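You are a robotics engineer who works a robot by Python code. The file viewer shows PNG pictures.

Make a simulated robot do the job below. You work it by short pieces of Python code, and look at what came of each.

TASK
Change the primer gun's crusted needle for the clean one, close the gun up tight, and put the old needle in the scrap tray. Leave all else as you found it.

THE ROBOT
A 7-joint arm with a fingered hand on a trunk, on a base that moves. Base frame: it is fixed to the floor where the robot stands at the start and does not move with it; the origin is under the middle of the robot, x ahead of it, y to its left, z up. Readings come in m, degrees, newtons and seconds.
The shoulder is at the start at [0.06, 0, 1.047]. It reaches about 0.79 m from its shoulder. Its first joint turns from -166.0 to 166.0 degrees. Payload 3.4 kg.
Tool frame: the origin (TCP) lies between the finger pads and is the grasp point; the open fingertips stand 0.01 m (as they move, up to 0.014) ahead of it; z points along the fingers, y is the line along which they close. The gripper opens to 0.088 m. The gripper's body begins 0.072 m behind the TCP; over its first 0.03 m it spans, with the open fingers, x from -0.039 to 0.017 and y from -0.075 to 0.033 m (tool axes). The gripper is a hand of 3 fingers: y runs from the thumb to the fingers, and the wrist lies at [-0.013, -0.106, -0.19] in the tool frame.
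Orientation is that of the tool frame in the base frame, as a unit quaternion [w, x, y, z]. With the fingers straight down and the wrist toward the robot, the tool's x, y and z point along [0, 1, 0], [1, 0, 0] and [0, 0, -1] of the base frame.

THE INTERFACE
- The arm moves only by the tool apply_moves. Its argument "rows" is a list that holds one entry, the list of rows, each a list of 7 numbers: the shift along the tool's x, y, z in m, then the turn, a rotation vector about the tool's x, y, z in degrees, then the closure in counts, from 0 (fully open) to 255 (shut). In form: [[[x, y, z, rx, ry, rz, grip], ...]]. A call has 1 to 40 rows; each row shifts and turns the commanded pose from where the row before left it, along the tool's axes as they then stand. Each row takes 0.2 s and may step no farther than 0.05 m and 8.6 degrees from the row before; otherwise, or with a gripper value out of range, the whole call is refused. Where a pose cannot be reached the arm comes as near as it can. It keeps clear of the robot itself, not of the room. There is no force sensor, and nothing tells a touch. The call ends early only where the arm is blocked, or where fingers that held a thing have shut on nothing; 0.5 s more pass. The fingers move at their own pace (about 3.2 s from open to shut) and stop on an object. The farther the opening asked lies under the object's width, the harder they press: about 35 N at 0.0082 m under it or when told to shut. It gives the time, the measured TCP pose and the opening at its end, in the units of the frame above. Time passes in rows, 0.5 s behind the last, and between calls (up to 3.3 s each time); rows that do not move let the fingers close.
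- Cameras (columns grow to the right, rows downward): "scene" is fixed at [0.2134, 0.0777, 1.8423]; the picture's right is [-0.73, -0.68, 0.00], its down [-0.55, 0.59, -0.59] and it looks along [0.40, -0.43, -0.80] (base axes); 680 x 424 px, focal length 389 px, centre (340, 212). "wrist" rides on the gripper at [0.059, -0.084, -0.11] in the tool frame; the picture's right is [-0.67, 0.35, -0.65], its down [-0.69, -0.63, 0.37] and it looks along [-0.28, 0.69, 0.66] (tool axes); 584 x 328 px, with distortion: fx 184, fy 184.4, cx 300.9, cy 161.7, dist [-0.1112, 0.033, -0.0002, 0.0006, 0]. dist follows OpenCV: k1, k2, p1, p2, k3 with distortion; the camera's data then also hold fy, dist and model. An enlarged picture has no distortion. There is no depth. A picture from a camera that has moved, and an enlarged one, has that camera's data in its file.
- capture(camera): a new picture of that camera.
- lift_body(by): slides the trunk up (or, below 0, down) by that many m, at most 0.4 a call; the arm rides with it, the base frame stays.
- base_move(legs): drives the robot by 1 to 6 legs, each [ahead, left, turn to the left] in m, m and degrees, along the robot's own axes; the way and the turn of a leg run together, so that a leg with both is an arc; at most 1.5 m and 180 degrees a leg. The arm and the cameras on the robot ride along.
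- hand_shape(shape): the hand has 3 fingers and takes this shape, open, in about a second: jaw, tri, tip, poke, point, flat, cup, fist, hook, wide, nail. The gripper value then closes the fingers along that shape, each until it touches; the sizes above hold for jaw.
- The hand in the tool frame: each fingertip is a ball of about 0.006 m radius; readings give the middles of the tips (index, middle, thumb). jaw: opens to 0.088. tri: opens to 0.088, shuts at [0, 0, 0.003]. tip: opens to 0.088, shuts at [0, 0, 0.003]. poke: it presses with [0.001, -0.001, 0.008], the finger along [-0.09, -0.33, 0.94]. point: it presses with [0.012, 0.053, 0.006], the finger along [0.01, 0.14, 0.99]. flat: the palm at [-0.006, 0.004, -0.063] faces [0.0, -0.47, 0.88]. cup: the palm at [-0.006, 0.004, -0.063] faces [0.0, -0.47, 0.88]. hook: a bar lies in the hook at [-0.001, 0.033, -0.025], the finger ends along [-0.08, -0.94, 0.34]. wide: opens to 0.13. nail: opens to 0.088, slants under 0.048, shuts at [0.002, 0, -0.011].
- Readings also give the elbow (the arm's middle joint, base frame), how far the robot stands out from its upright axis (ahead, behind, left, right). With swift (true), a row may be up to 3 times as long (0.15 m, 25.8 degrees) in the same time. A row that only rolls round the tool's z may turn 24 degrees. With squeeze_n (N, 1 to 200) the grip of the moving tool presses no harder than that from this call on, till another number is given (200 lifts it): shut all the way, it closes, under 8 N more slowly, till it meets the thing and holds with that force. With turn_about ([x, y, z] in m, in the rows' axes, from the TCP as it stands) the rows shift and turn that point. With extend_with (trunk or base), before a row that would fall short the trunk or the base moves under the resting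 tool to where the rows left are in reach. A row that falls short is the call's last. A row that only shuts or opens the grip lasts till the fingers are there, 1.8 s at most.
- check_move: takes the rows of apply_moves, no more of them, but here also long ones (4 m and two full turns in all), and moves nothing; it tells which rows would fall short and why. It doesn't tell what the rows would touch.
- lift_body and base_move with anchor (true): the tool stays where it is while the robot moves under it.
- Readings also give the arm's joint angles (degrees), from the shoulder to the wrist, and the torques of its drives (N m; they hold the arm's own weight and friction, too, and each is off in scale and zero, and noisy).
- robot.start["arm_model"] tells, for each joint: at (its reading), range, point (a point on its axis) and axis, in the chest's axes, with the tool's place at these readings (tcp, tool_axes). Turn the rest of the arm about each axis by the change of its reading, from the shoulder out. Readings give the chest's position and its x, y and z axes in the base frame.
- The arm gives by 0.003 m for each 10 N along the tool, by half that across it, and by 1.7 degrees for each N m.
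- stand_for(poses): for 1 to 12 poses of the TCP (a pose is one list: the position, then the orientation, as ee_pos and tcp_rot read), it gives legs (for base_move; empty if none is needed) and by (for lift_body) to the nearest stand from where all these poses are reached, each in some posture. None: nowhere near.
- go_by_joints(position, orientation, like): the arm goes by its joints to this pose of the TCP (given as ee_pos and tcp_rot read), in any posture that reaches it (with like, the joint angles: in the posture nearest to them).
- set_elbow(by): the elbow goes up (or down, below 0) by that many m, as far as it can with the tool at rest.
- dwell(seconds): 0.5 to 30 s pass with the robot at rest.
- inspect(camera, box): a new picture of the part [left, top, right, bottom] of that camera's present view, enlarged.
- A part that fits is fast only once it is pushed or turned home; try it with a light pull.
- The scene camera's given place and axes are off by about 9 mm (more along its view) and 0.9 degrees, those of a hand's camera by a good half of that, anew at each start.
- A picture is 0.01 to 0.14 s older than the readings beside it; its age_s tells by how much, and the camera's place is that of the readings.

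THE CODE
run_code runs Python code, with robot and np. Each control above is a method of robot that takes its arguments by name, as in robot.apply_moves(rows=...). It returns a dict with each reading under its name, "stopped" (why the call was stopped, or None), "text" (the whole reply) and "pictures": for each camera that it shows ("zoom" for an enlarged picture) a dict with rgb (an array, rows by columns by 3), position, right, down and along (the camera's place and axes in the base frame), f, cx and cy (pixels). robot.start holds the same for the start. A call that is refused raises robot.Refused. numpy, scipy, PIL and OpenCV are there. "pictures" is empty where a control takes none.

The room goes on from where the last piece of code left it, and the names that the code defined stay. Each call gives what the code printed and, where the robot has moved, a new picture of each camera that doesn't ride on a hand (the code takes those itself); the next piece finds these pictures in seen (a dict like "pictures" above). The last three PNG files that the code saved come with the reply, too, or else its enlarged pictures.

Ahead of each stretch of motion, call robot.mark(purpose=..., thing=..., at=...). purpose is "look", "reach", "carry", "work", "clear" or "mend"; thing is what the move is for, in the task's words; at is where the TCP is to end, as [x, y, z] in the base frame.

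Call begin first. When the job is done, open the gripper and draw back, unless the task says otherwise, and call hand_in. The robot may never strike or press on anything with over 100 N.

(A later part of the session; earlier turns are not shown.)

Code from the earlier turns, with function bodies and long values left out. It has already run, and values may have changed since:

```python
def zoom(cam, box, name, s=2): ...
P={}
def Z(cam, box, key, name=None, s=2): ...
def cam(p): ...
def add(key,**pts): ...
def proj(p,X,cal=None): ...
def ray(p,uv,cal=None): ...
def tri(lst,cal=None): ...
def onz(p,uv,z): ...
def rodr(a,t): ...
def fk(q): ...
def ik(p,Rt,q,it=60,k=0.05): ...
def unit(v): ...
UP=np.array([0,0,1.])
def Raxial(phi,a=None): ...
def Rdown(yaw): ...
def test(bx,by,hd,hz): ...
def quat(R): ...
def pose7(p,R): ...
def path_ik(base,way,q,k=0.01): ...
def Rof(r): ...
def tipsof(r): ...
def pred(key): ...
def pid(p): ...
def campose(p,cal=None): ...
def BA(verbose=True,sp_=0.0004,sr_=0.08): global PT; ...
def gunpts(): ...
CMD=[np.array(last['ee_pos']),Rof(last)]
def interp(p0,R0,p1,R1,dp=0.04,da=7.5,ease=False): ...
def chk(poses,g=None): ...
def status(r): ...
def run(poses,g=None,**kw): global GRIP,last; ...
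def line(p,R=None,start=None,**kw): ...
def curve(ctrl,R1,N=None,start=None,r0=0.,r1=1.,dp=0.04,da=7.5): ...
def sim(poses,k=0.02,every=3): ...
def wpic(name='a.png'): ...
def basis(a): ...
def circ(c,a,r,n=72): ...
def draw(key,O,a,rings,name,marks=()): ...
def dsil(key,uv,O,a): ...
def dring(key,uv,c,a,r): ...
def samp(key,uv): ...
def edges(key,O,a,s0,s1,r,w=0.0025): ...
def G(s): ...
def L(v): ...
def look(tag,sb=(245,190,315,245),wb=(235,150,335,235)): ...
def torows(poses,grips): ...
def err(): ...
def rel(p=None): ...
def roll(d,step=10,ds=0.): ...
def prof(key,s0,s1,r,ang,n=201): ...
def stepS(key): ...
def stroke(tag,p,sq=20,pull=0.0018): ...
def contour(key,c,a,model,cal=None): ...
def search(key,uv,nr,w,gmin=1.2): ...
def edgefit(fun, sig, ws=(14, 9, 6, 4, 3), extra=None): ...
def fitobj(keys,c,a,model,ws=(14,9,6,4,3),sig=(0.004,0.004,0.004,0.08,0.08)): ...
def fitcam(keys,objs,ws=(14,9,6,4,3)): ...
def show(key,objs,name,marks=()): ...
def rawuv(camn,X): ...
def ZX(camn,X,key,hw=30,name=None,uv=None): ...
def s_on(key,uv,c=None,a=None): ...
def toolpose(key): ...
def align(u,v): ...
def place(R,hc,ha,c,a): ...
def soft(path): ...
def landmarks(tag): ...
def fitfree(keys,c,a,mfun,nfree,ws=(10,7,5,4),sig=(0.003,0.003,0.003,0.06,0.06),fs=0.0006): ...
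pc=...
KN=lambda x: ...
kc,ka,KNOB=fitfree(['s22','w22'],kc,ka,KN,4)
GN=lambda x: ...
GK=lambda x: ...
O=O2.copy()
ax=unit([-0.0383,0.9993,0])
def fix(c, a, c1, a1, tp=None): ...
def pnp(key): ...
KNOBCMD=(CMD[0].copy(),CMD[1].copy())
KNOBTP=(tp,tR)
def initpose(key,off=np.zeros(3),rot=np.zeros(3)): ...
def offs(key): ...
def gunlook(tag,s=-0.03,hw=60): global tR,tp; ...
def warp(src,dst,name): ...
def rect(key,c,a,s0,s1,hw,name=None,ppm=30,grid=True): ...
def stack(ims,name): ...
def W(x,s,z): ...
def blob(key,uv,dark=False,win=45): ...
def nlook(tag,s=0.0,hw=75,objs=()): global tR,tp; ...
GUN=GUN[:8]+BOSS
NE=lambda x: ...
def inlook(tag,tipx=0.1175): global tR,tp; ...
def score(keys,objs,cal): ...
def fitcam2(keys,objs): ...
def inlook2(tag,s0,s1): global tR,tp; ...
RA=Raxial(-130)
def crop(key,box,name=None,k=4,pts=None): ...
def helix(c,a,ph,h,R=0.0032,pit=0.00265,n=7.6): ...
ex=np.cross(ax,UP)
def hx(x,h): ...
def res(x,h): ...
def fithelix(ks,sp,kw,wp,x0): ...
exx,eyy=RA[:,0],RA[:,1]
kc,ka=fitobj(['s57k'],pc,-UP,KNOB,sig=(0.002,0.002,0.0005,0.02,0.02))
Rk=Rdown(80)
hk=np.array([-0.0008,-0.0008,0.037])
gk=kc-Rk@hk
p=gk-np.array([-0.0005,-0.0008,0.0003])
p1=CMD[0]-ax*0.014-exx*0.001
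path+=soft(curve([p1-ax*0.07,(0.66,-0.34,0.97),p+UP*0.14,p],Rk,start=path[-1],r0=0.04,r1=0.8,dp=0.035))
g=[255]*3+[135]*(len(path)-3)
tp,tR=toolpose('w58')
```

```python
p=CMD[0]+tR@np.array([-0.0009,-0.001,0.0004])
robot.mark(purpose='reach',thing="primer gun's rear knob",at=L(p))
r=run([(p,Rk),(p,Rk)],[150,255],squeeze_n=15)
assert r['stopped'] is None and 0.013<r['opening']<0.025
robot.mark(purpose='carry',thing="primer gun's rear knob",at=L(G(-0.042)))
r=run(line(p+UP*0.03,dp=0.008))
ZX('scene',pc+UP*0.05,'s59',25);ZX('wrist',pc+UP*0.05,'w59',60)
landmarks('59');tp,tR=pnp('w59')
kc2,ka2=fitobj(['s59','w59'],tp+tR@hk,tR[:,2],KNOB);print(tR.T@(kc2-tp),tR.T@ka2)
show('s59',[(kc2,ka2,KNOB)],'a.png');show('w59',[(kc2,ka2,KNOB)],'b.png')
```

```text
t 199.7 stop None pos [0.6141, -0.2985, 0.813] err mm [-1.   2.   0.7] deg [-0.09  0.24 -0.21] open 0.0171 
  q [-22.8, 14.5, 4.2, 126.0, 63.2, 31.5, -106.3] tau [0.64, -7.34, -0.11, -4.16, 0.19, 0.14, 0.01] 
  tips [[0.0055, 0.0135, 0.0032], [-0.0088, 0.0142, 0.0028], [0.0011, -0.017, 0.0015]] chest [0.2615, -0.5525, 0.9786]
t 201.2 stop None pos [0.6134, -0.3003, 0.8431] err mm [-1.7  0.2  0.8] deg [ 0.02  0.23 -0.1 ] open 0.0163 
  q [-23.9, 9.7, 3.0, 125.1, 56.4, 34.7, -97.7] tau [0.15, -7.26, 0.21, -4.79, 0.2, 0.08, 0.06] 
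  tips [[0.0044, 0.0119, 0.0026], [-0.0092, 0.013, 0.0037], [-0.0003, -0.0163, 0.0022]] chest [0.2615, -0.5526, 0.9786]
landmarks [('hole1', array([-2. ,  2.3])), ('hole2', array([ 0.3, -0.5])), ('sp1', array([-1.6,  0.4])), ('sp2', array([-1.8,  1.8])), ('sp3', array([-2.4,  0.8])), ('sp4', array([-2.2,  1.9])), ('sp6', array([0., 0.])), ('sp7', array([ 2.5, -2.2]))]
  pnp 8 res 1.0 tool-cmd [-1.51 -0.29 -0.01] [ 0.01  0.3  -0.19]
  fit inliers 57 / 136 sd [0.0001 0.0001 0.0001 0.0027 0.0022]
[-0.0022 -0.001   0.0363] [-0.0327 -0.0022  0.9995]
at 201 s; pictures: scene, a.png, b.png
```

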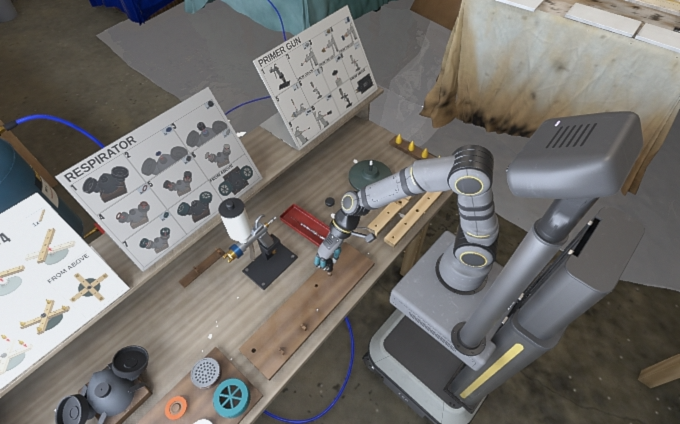

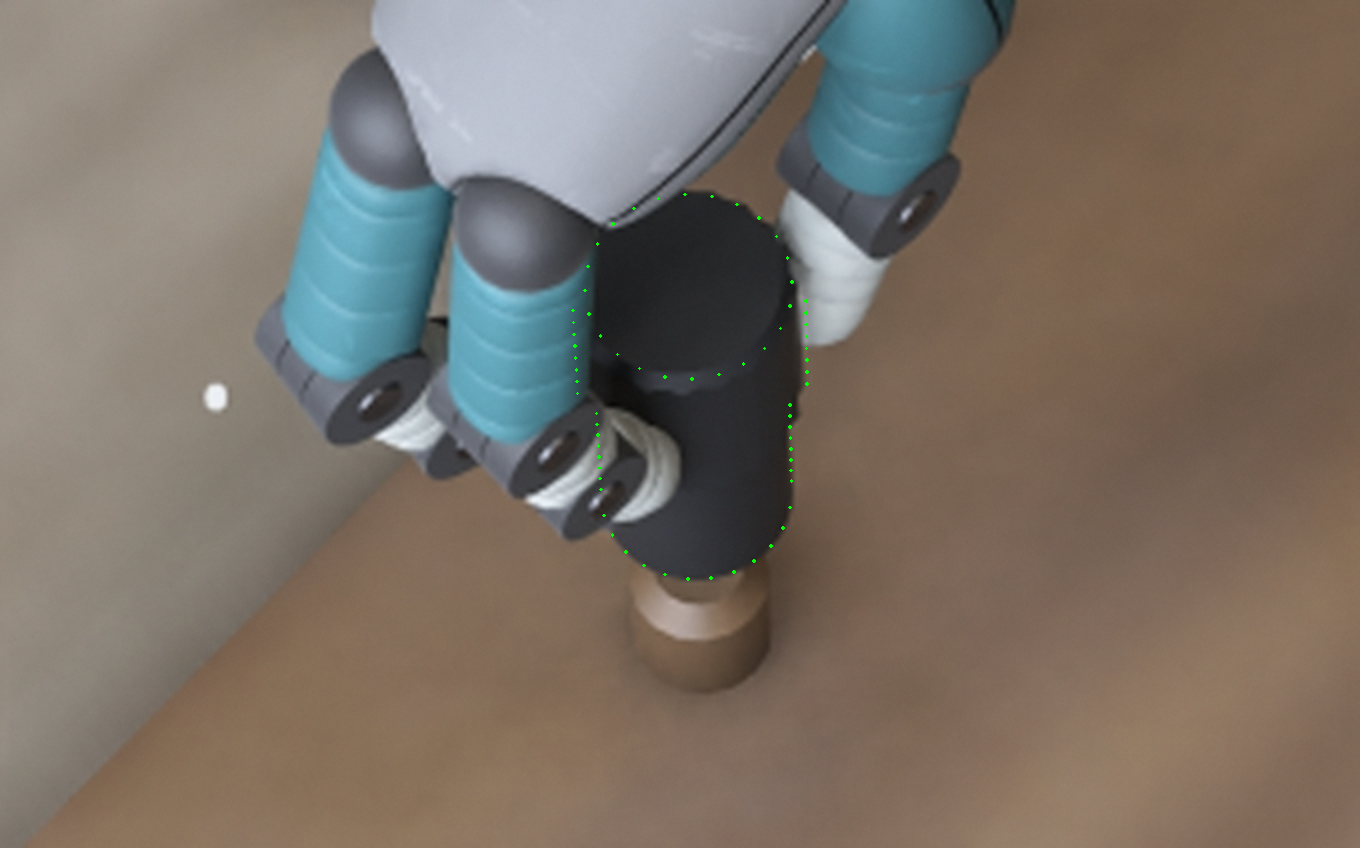

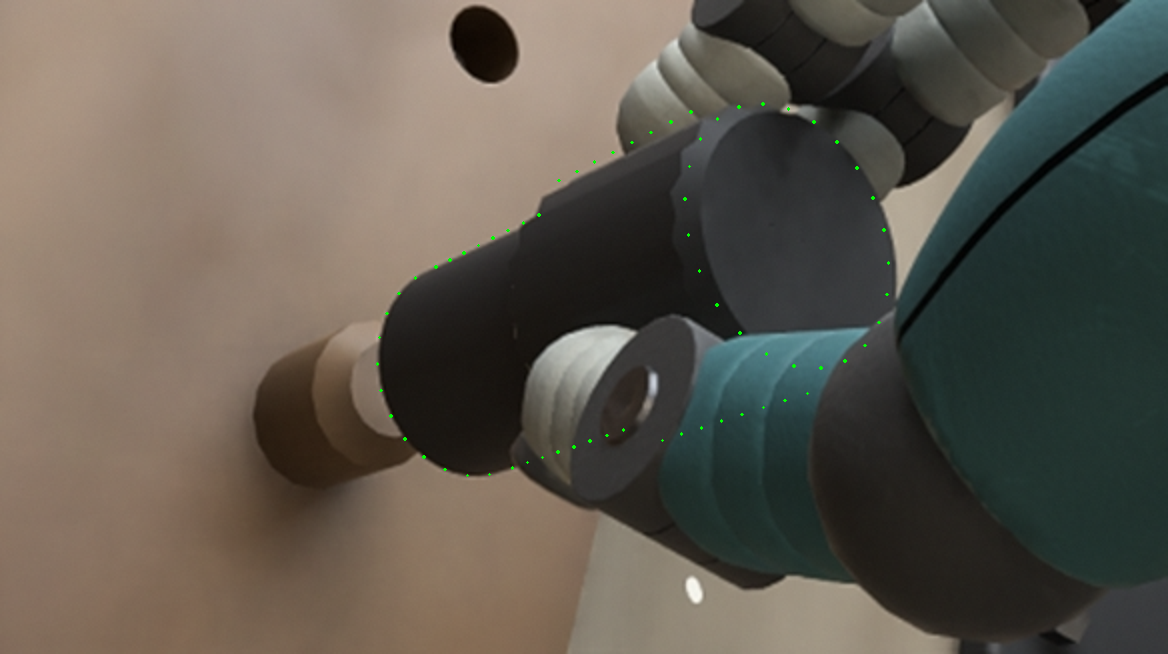

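```python
kc2,ka2=fitobj(['s59','w59'],kc2,tR[:,2],KNOB,ws=(8,6,4,3));hc,ha=tR.T@(kc2-tp),tR.T@ka2;print(hc,ha)
OFF=offs('w53');print(OFF)
p=G(-0.052)-RA@hc-OFF[0]
path=soft(curve([CMD[0]+(0,-0.01,0.08),(0.70,-0.39,0.97),p-ax*0.08,p],RA,r0=0.05,r1=0.85,dp=0.035))
print(np.array([rel(q[0]+q[1]@hc) for q in path]).round(0));chk(path)
assert all(rel(q[0]+q[1]@hc)[1]<-50 for q in path)
r=run(path)
ZX('scene',G(-0.055),'s60',30);ZX('wrist',G(-0.05),'w60',64);initpose('w60',*OFF)
fitcam(['w60'],[(O,ax,GUN)],ws=(10,7,5,4));tp,tR=toolpose('w60');print(rel(tp),(tp-CMD[0])*1e3)
kc2,ka2=fitobj(['s60','w60'],tp+tR@hc,tR@ha,KNOB,ws=(10,8,6,4,3));print(rel(kc2),ka2@ex,ka2@UP,tR.T@(kc2-tp),tR.T@ka2)
show('s60',[(kc2,ka2,KNOB),(O,ax,GUN)],'a.png');show('w60',[(kc2,ka2,KNOB),(O,ax,GUN)],'b.png')
```

```text
fit inliers 80 / 136 sd [0.0001 0.0001 0.0001 0.0019 0.0021]
[-0.0021 -0.001   0.0364] [-0.0038 -0.0086  1.    ]
(array([-0.0008,  0.0019,  0.0001]), array([-0.0013, -0.0014,  0.0054]))
[[-160.  -79. -130.]
 [-156.  -82. -113.]
 [-149.  -87.  -97.]
 [-139.  -92.  -83.]
 [-127.  -97.  -69.]
 [-114. -102.  -57.]
 [-101. -106.  -47.]
 [ -86. -110.  -37.]
 [ -71. -112.  -28.]
 [ -56. -112.  -21.]
 [ -42. -110.  -14.]
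 [ -29. -106.   -8.]
 [ -18.  -99.   -4.]
 [  -6.  -86.    0.]
 [  -1.  -64.   -0.]
 [   1.  -54.   -0.]]
every row is in reach
fingertips at the last pose, as now bent (base frame): [[0.785, -0.307, 0.974], [0.795, -0.306, 0.964], [0.767, -0.308, 0.952]]
t 205.1 stop None pos [0.78, -0.3093, 0.9628] err mm [-0.1  0.8  0.4] deg [-0.01 -0.06 -0.31] open 0.016 
  q [-0.3, 45.6, 7.9, 104.5, 127.0, 90.7, -102.2] tau [0.61, -11.46, 0.87, -3.49, 0.24, 0.68, 0.0] 
  tips [[0.0044, 0.0119, 0.0026], [-0.0092, 0.013, 0.0037], [0.0007, -0.0161, 0.0021]] chest [0.2619, -0.5527, 0.9787]
  fit inliers 97 / 172 sd [0.0003 0.0003 0.0006 0.002  0.0017 0.0021]
  poff [ 0.001   0.0015  0.002  -0.0015 -0.0072  0.0049]
[ -0.14 -88.74   2.32] [-0.3963  1.5414  0.1091]
  fit inliers 81 / 136 sd [0.0001 0.0001 0.0001 0.0033 0.0028]
[ -0.59 -53.33  -0.4 ] -0.0018941462851437768 -0.011787688820287313 [-0.002  -0.0021  0.0354] [-0.0132 -0.0087  0.9999]
at 205 s; pictures: scene, a.png, b.png
```

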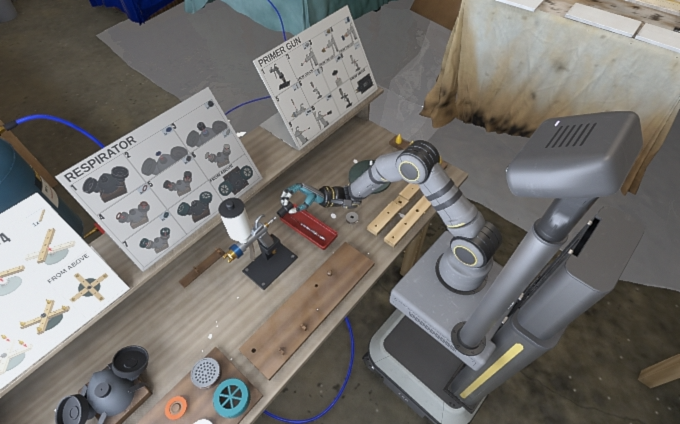

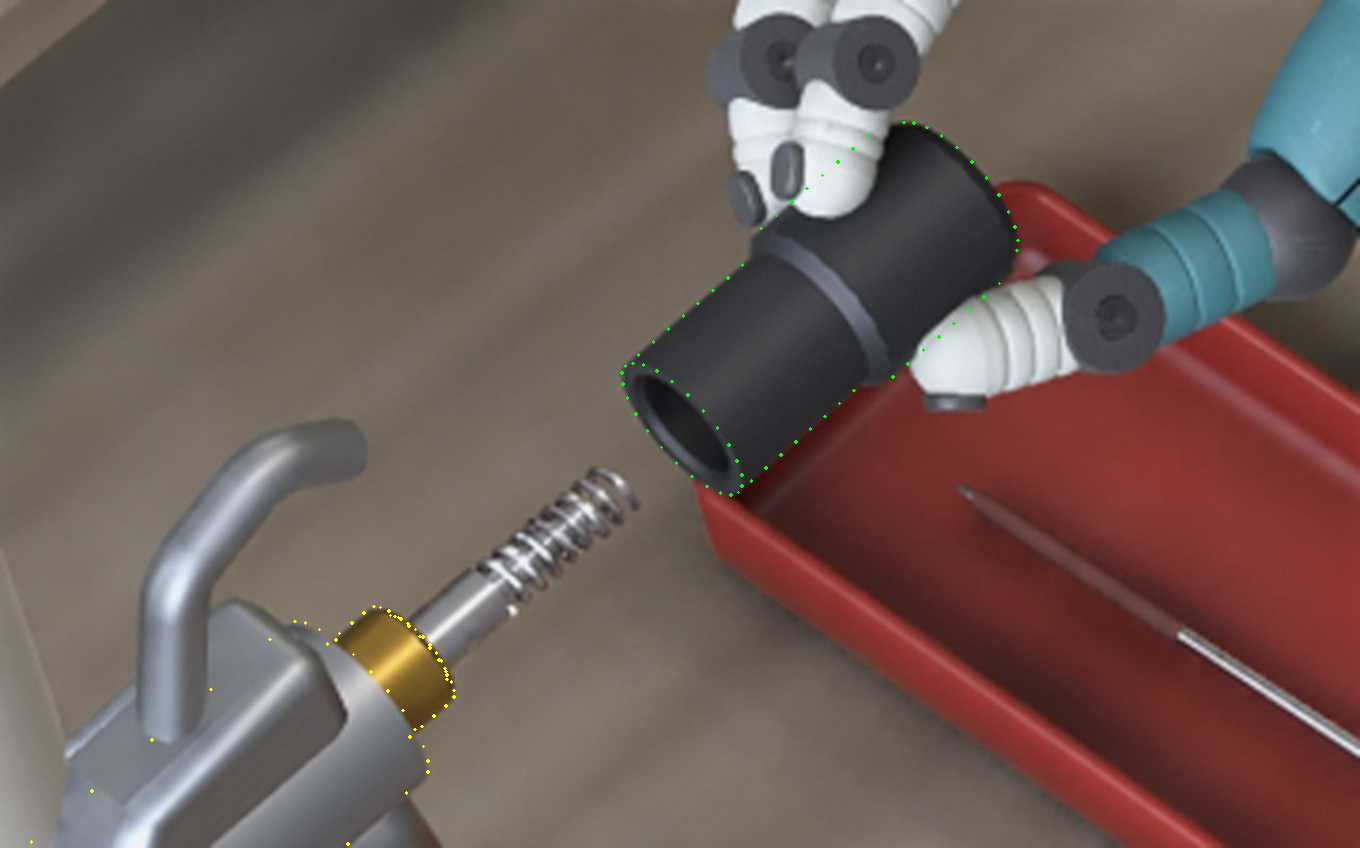

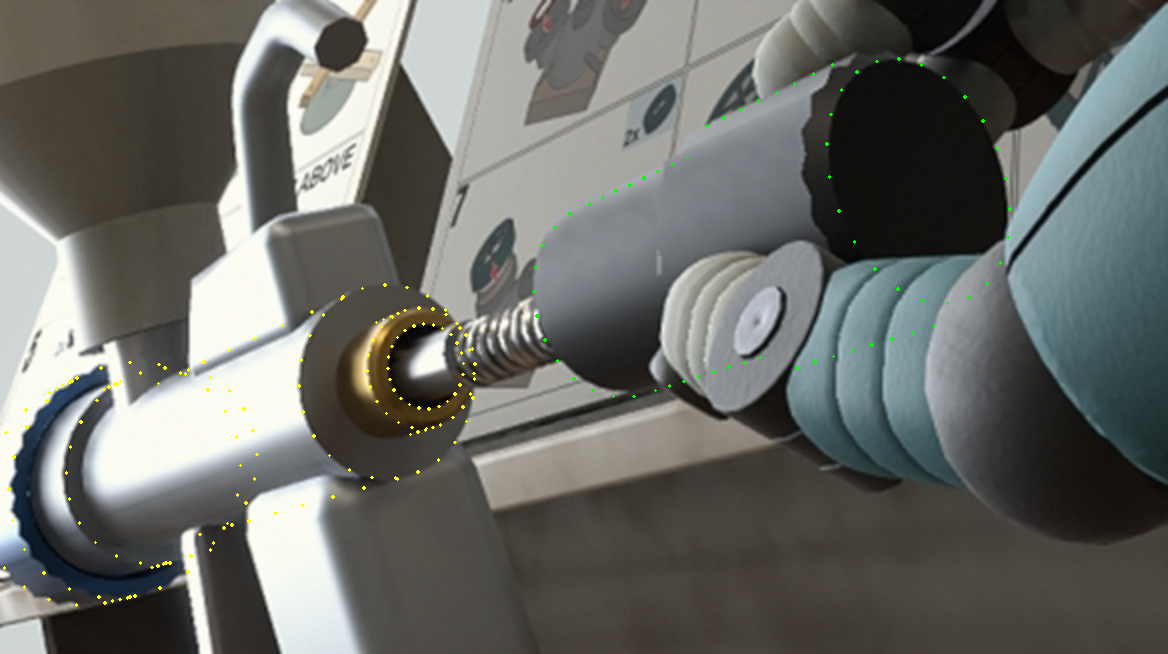

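```python
p=CMD[0]+(G(-0.0145)-kc2)-UP*0.0002
robot.mark(purpose='work',thing="primer gun's rear knob",at=L(G(-0.042)))
r=run(soft(line(p,dp=0.008)))
def knoblook(tag,s=-0.03):
    global tp,tR,kc2,ka2
    ZX('scene',G(s),'s'+tag,30);ZX('wrist',G(s),'w'+tag,60);initpose('w'+tag,*OFF)
    fitcam(['w'+tag],[(O,ax,GUNB)],ws=(10,7,5,4));tp,tR=toolpose('w'+tag);print(rel(tp),(tp-CMD[0])*1e3)
    kc2,ka2=fitobj(['s'+tag,'w'+tag],tp+tR@hc,tR@ha,KNOB,ws=(10,8,6,4,3));print('mouth',rel(kc2),round(ka2@ex,4),round(ka2@UP,4),tR.T@(kc2-tp),tR.T@ka2)
    show('s'+tag,[(kc2,ka2,KNOB),(O,ax,GUNB)],'a.png');show('w'+tag,[(kc2,ka2,KNOB),(O,ax,GUNB)],'b.png')
    stack([rect('s'+tag,O,ax,0.015,-0.07,0.016,ppm=15),rect('w'+tag,O,ax,0.015,-0.07,0.016,ppm=15)],'c.png')
print(GUN)
GUNB=[m for m in GUN if m[1]>-0.002]
OFF=offs('w60');knoblook('61')
```

```text
t 206.9 stop None pos [0.7794, -0.2702, 0.9633] err mm [0.2 1.1 0.7] deg [ 0.02 -0.13 -0.24] open 0.016 
  q [-3.6, 46.6, 10.6, 102.8, 130.4, 87.1, -104.7] tau [0.2, -10.72, 1.21, -4.06, 0.27, 0.7, -0.02] 
  tips [[0.0044, 0.0119, 0.0026], [-0.0092, 0.013, 0.0037], [0.0007, -0.0161, 0.0021]] chest [0.2619, -0.5527, 0.9787]
[('ring', 0, np.float64(0.012354786674230914), -1), ('cyl', 0.003, 0.07, np.float64(0.012354786674230914)), ('ring', np.float64(0.07981329358139738), np.float64(0.015342670621715194), -1), ('cyl', 0.083, 0.091, np.float64(0.015342670621715194), 4), ('ring', np.float64(0.09616760448613194), np.float64(0.01915930625949479), -1), ('ring', np.float64(0.11072862926380742), np.float64(0.01915930625949479), 1), ('cyl', 0.098, 0.109, np.float64(0.01915930625949479), 4), ('cyl', -0.008, -0.002, 0.0075, 4), ('ring', np.float64(-0.009939864956885466), np.float64(0.00527440348681421), -1), ('ring', np.float64(-0.008971461097783422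), 0.0075, -1)]
  fit inliers 33 / 116 sd [0.0004 0.0004 0.0006 0.0021 0.0019 0.0022]
  poff [ 0.0011 -0.      0.0017 -0.0024 -0.0067  0.0035]
[  0.55 -49.65   2.68] [-0.3072  1.8138  0.2684]
  fit inliers 79 / 136 sd [0.0001 0.0001 0.0001 0.003  0.0024]
mouth [  0.13 -13.96   0.62] -0.0034 0.0014 [-0.0014 -0.0016  0.0357] [-0.0006  0.0001  1.    ]
s61 up = [0.845 0.032 0.534]
w61 up = [-0.065 -0.002  0.998]
at 207 s; pictures: scene, a.png, b.png, c.png
```

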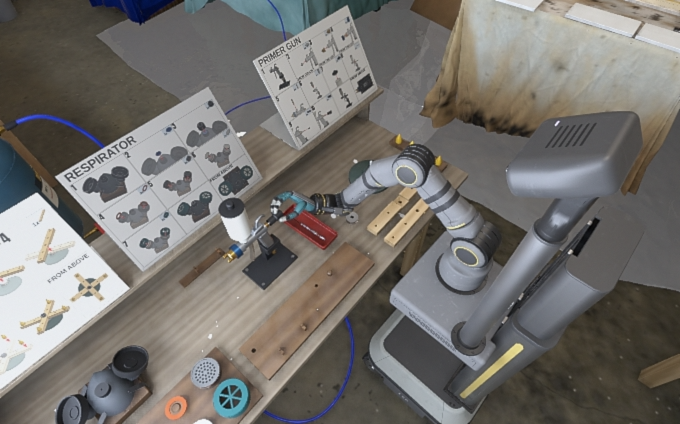

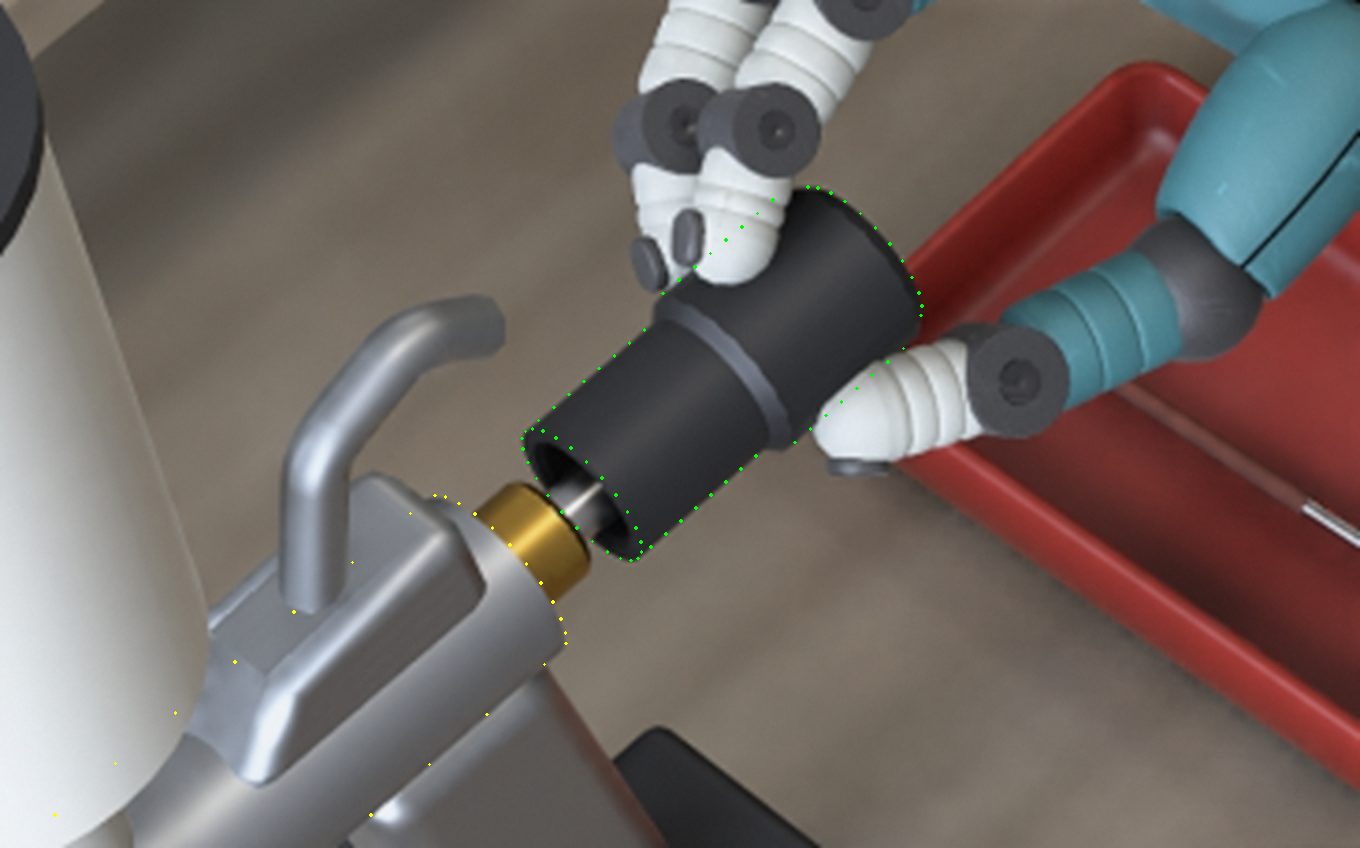

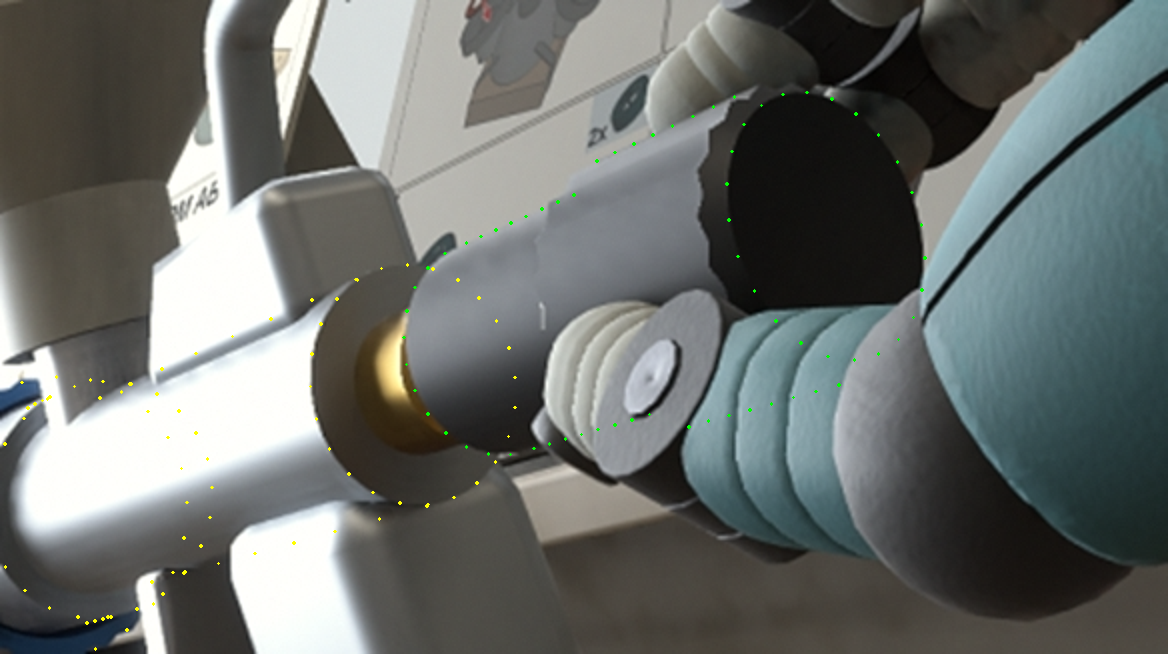

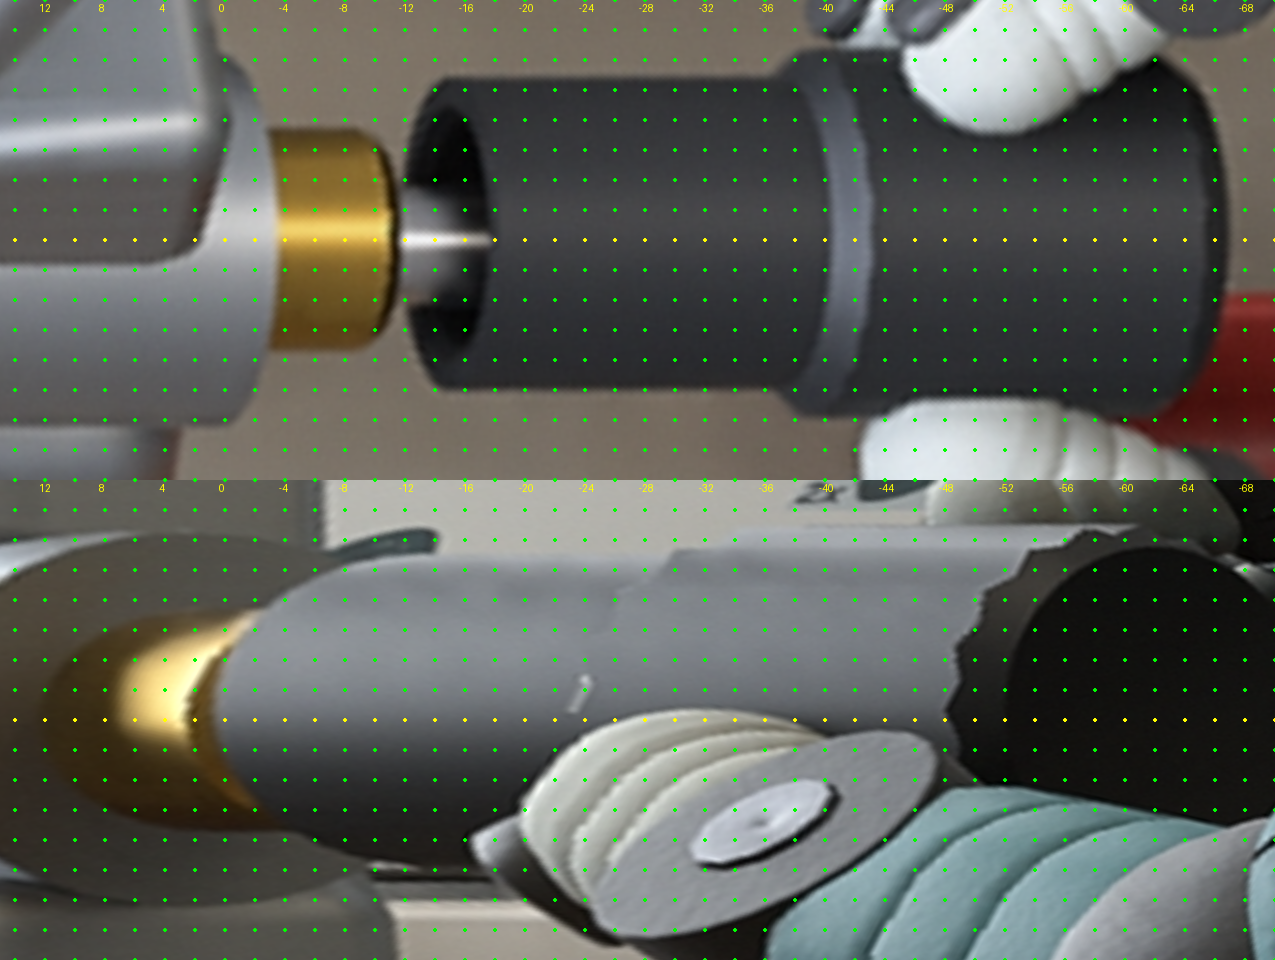

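```python
hc,ha=tR.T@(kc2-tp),tR.T@ka2;OFF=offs('w61')
p1=CMD[0]+(G(-0.0115)-kc2);p2=CMD[0]+(G(-0.0033)-kc2)
path=[(p1,RA)];path+=line(p2,start=path[-1],dp=0.0022)
r=run(path)
knoblook('62');print(stepS('s62'))
```

```text
t 208.0 stop None pos [0.7791, -0.2611, 0.9628] err mm [ 0.4 -0.4  0.8] deg [-0.12 -0.17 -0.35] open 0.016 
  q [-4.4, 47.0, 11.2, 102.3, 131.2, 86.2, -105.3] tau [-0.83, -11.39, 2.18, -4.1, 0.18, 0.65, -0.02] 
  tips [[0.0044, 0.0119, 0.0026], [-0.0092, 0.013, 0.0037], [0.001, -0.0171, 0.0025]] chest [0.262, -0.5528, 0.9786]
  fit inliers 34 / 116 sd [0.0003 0.0003 0.0006 0.002  0.0018 0.0022]
  poff [ 0.0007  0.0002  0.0016 -0.0013 -0.0059  0.0025]
[  0.61 -39.92   2.14] [-0.0842  0.8872  0.3565]
  fit inliers 92 / 136 sd [0.0001 0.0001 0.0001 0.0026 0.0022]
mouth [ 0.08 -4.79  0.04] -0.0002 0.0034 [-0.0013 -0.0017  0.0351] [0.001  0.0041 1.    ]
s62 up = [0.845 0.032 0.534]
w62 up = [-0.068 -0.003  0.998]
-28.59
at 208 s; pictures: scene, a.png, b.png, c.png
```

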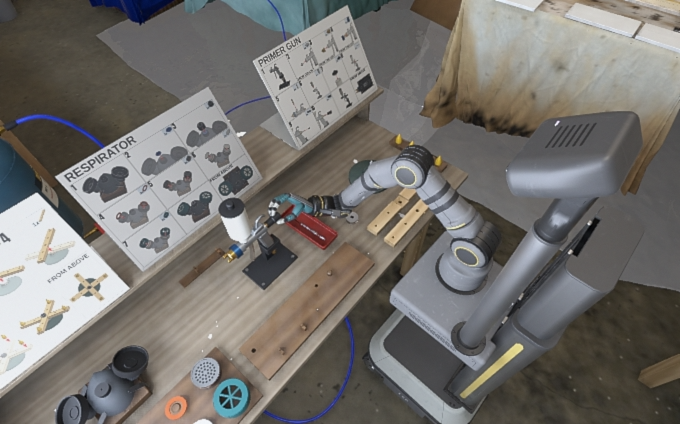

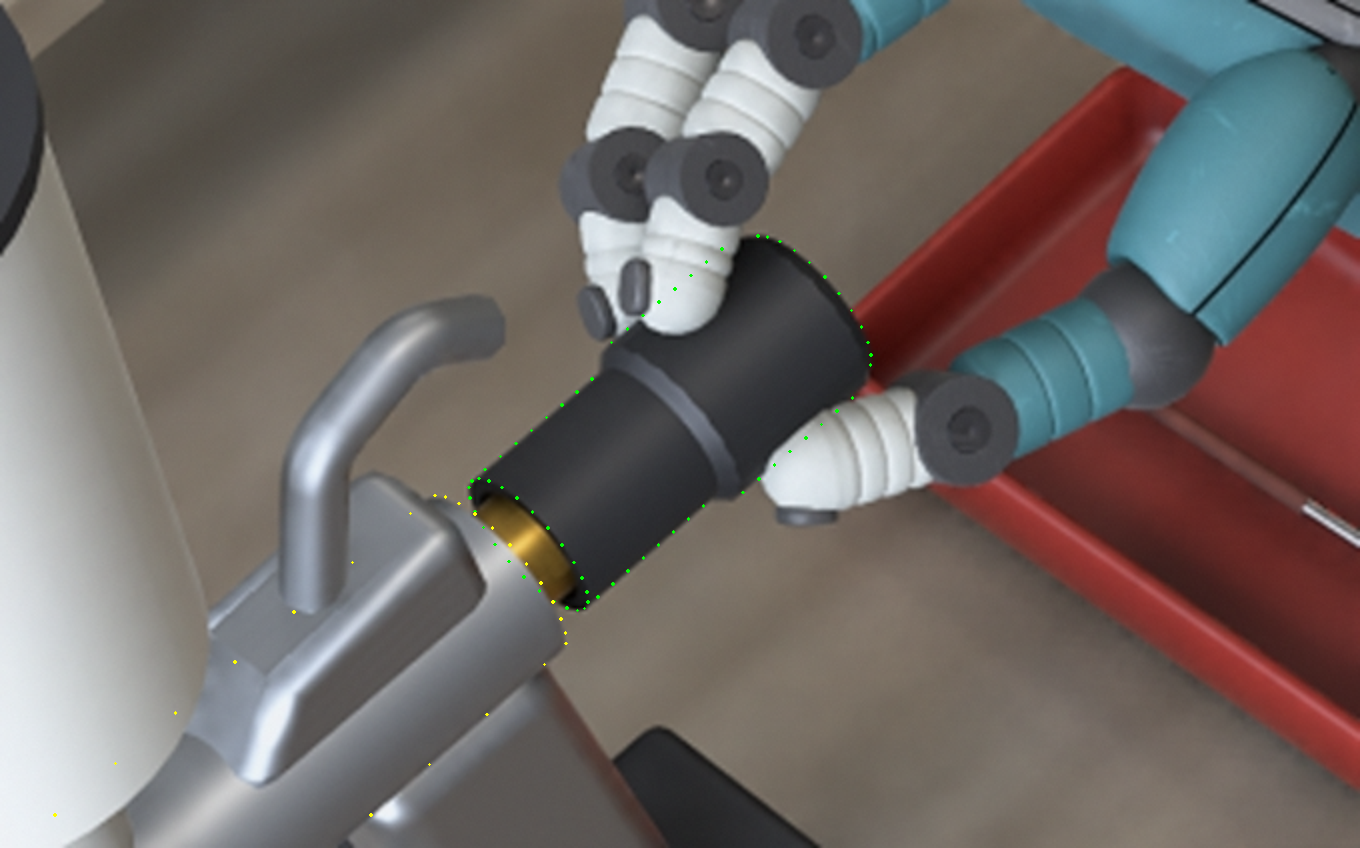

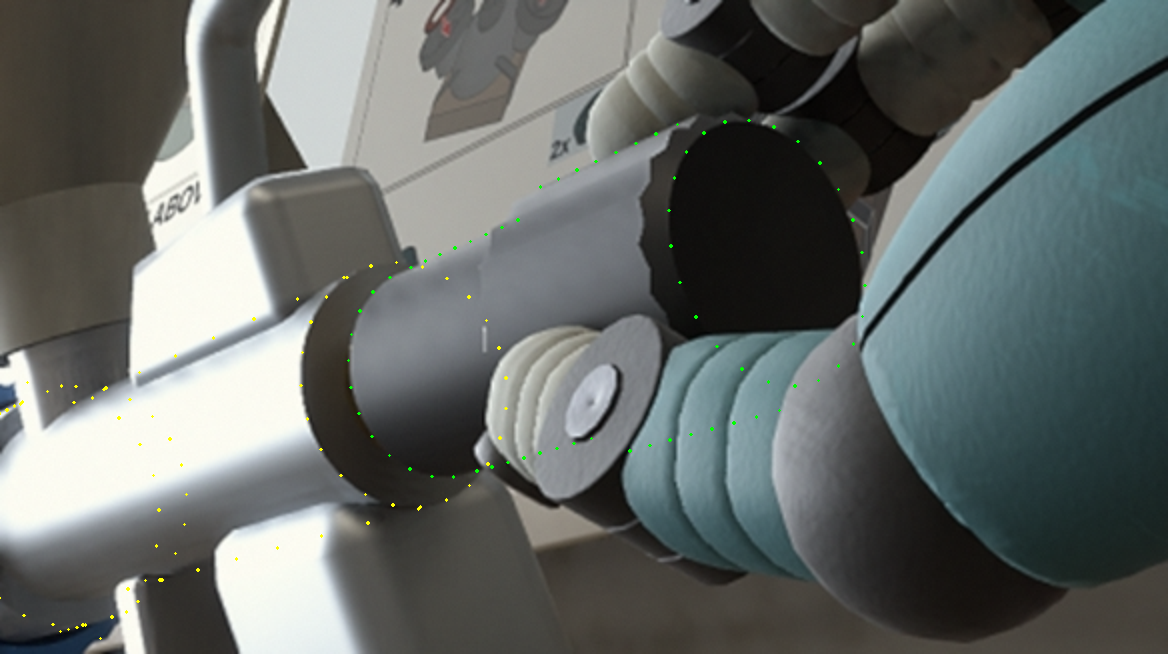

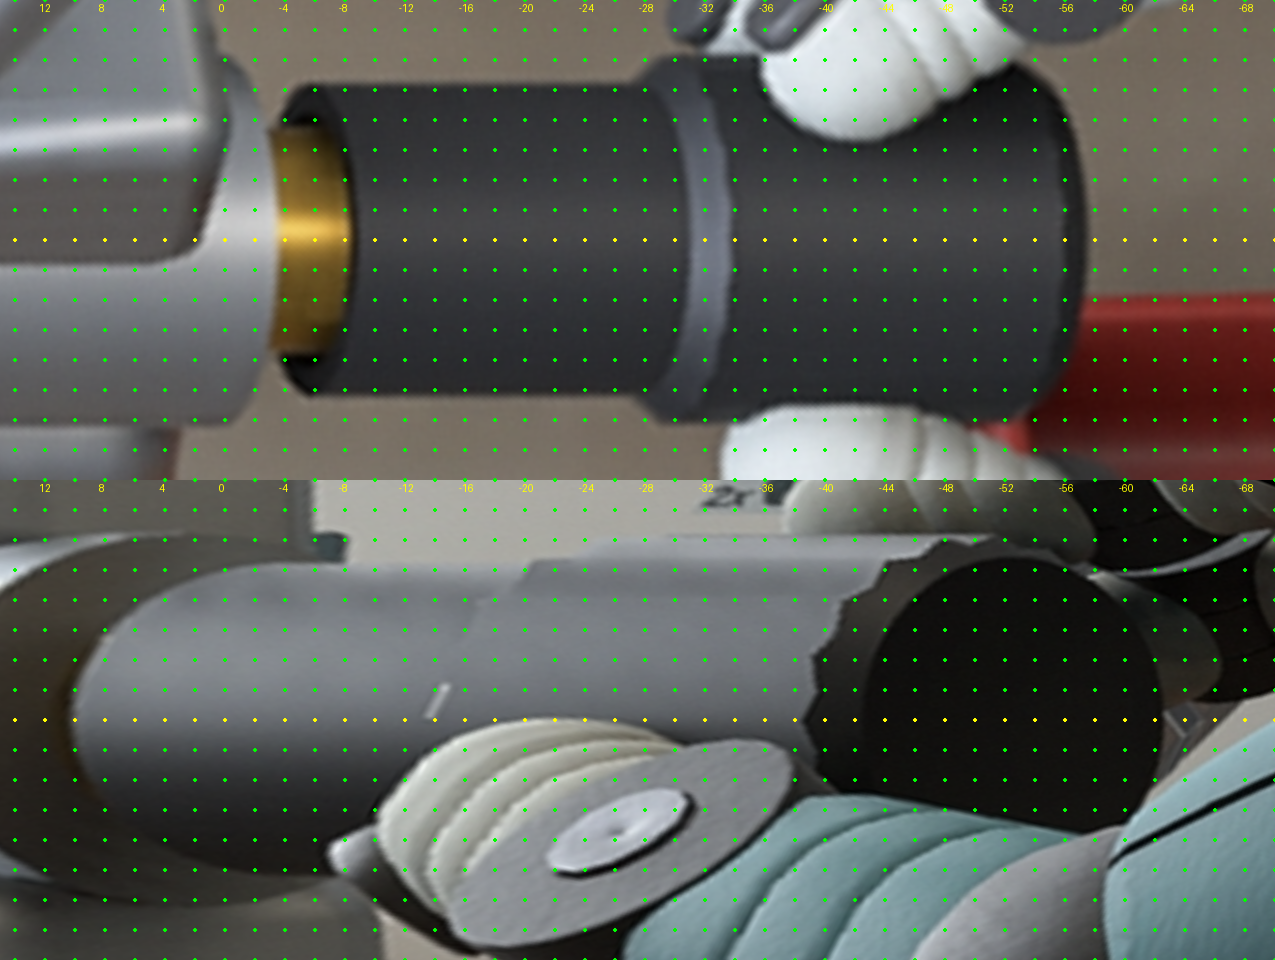

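```python
C0=CMD[0]+RA@np.array([hc[0],hc[1],0]);print(rel(C0))
Cx,Cz=rel(C0)[0],rel(C0)[2]
def kpose(phi,s,h=(-0.0013,-0.0017)):
    R=Raxial(phi);return (W(Cx,s,Cz)-R@np.array([h[0],h[1],0]),R)
s0=rel(C0)[1]
path=[kpose(-130+10*i,s0+0.5*i/16) for i in range(1,17)]
r=run(path)
look('63');print(stepS('s63'))
```

```text
[  0.37 -40.81  -0.34]
t 211.8 stop None pos [0.7789, -0.2618, 0.958] err mm [ 0.2 -1.6  0.2] deg [-0.3   0.07 -0.19] open 0.0146 
  q [-8.5, 46.9, 5.0, 63.0, 53.3, 87.4, 104.4] tau [-0.92, -12.17, 2.14, -4.64, 0.64, 1.18, -0.09] 
  tips [[0.0065, 0.0122, 0.0023], [-0.0092, 0.013, 0.0037], [0.0013, -0.0168, 0.0036]] chest [0.2626, -0.5523, 0.9778]
-28.28
at 212 s; pictures: scene, a.png, b.png
```

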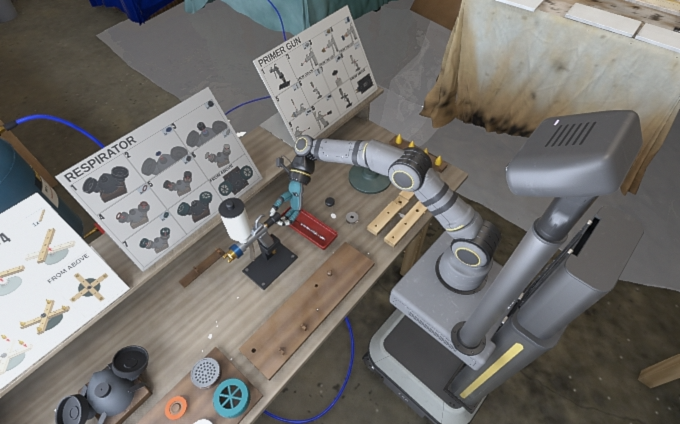

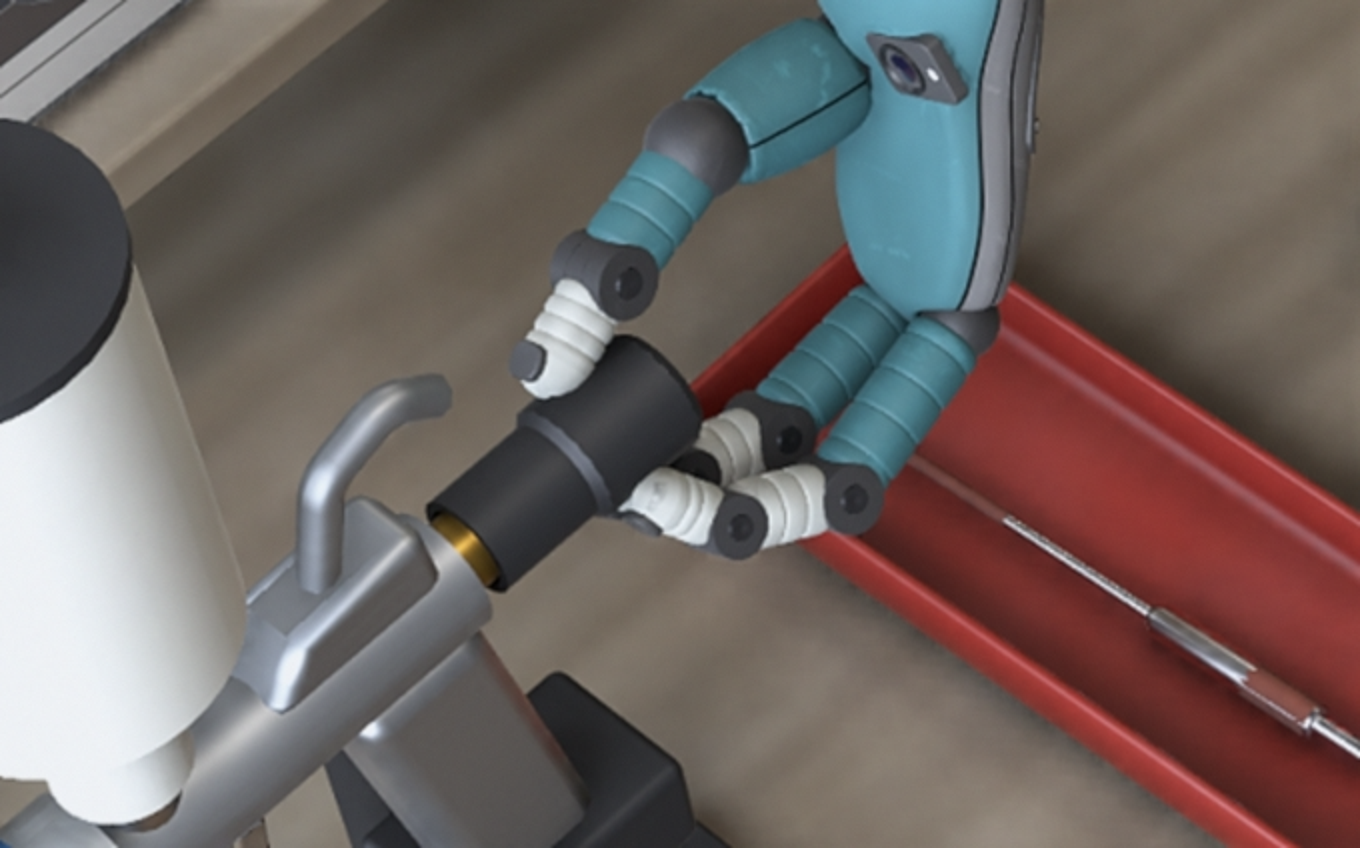

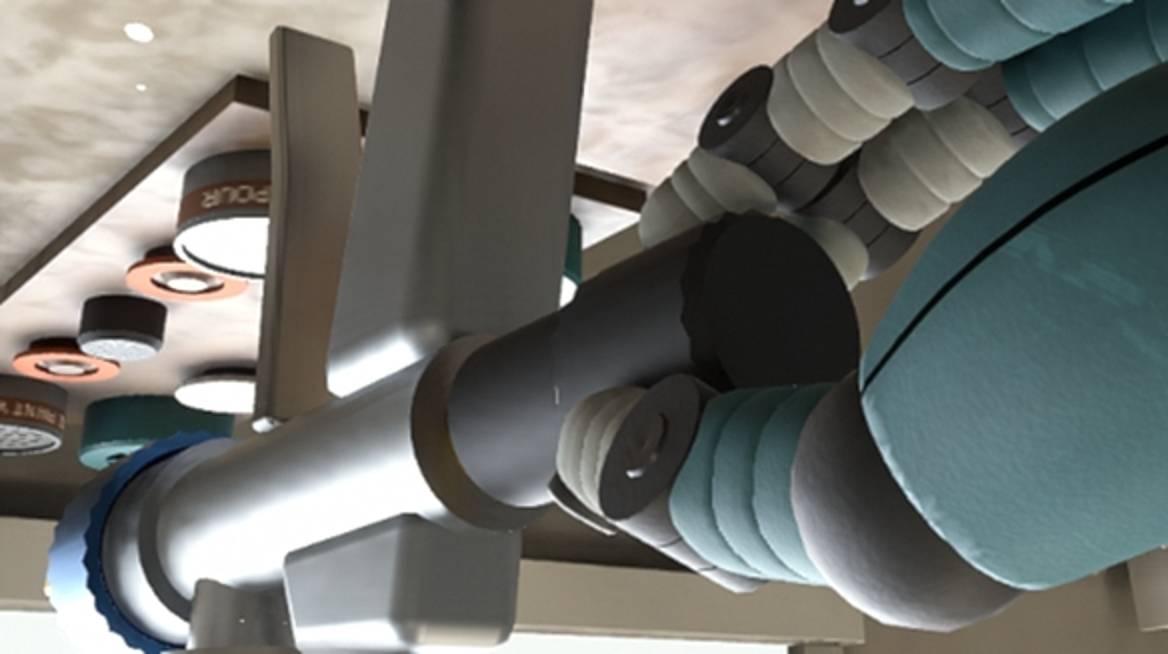

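```python
ST=stepS('s63');SC=s0+0.5
def stroke_in(tag,sq=15,push=1.0,deg=160,phi0=30,step=10):
    global ST,SC
    sg=ST-14.3
    robot.mark(purpose='work',thing="primer gun's rear knob",at=L(kpose(-130+deg,sg+push)[0]))
    n=int(np.ceil((phi0+130)/20))
    path=[(CMD[0].copy(),CMD[1].copy())]+[kpose(phi0-(phi0+130)*i/n,SC+(sg-SC)*i/n) for i in range(1,n+1)];path+=[path[-1]]*2
    r=run(path,[140]*(len(path)-1)+[255],squeeze_n=sq)
    assert r['stopped'] is None and 0.012<r['opening']<0.024
    look(tag+'a');print('gripped at',stepS('s'+tag+'a'))
    n=int(np.ceil(deg/step))
    r=run([kpose(-130+deg*i/n,sg+push*i/n) for i in range(1,n+1)]);SC=sg+push
    look(tag);s_=stepS('s'+tag);print('step',s_,'advance',round(s_-ST,2));d=s_-ST;ST=s_
    assert r['stopped'] is None
    return d
stroke_in('64')
```

```text
t 217.1 stop None pos [0.7781, -0.2613, 0.9618] err mm [-0.8  1.1 -0.2] deg [-0.2   0.01 -0.32] open 0.016 
  q [-2.7, 47.1, 13.1, 102.5, 130.0, 85.3, -105.9] tau [0.73, -10.56, 0.96, -3.81, 0.23, 0.5, 0.03] 
  tips [[0.005, 0.012, 0.0044], [-0.0092, 0.013, 0.0037], [-0.0003, -0.017, 0.0026]] chest [0.2619, -0.5516, 0.9757]
gripped at -28.28
t 220.8 stop None pos [0.7784, -0.2609, 0.9586] err mm [-0.3  0.5  0.8] deg [-0.59  0.16  0.31] open 0.017 
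  q [-7.2, 47.1, 7.4, 62.6, 51.4, 87.0, 105.1] tau [-0.86, -12.05, 2.03, -4.24, 0.47, 1.27, -0.1] 
  tips [[0.006, 0.0112, 0.0022], [-0.0092, 0.013, 0.0037], [0.001, -0.0169, 0.0019]] chest [0.2614, -0.5528, 0.9766]
step -27.82 advance 0.46
at 221 s; pictures: scene, a.png, b.png
```

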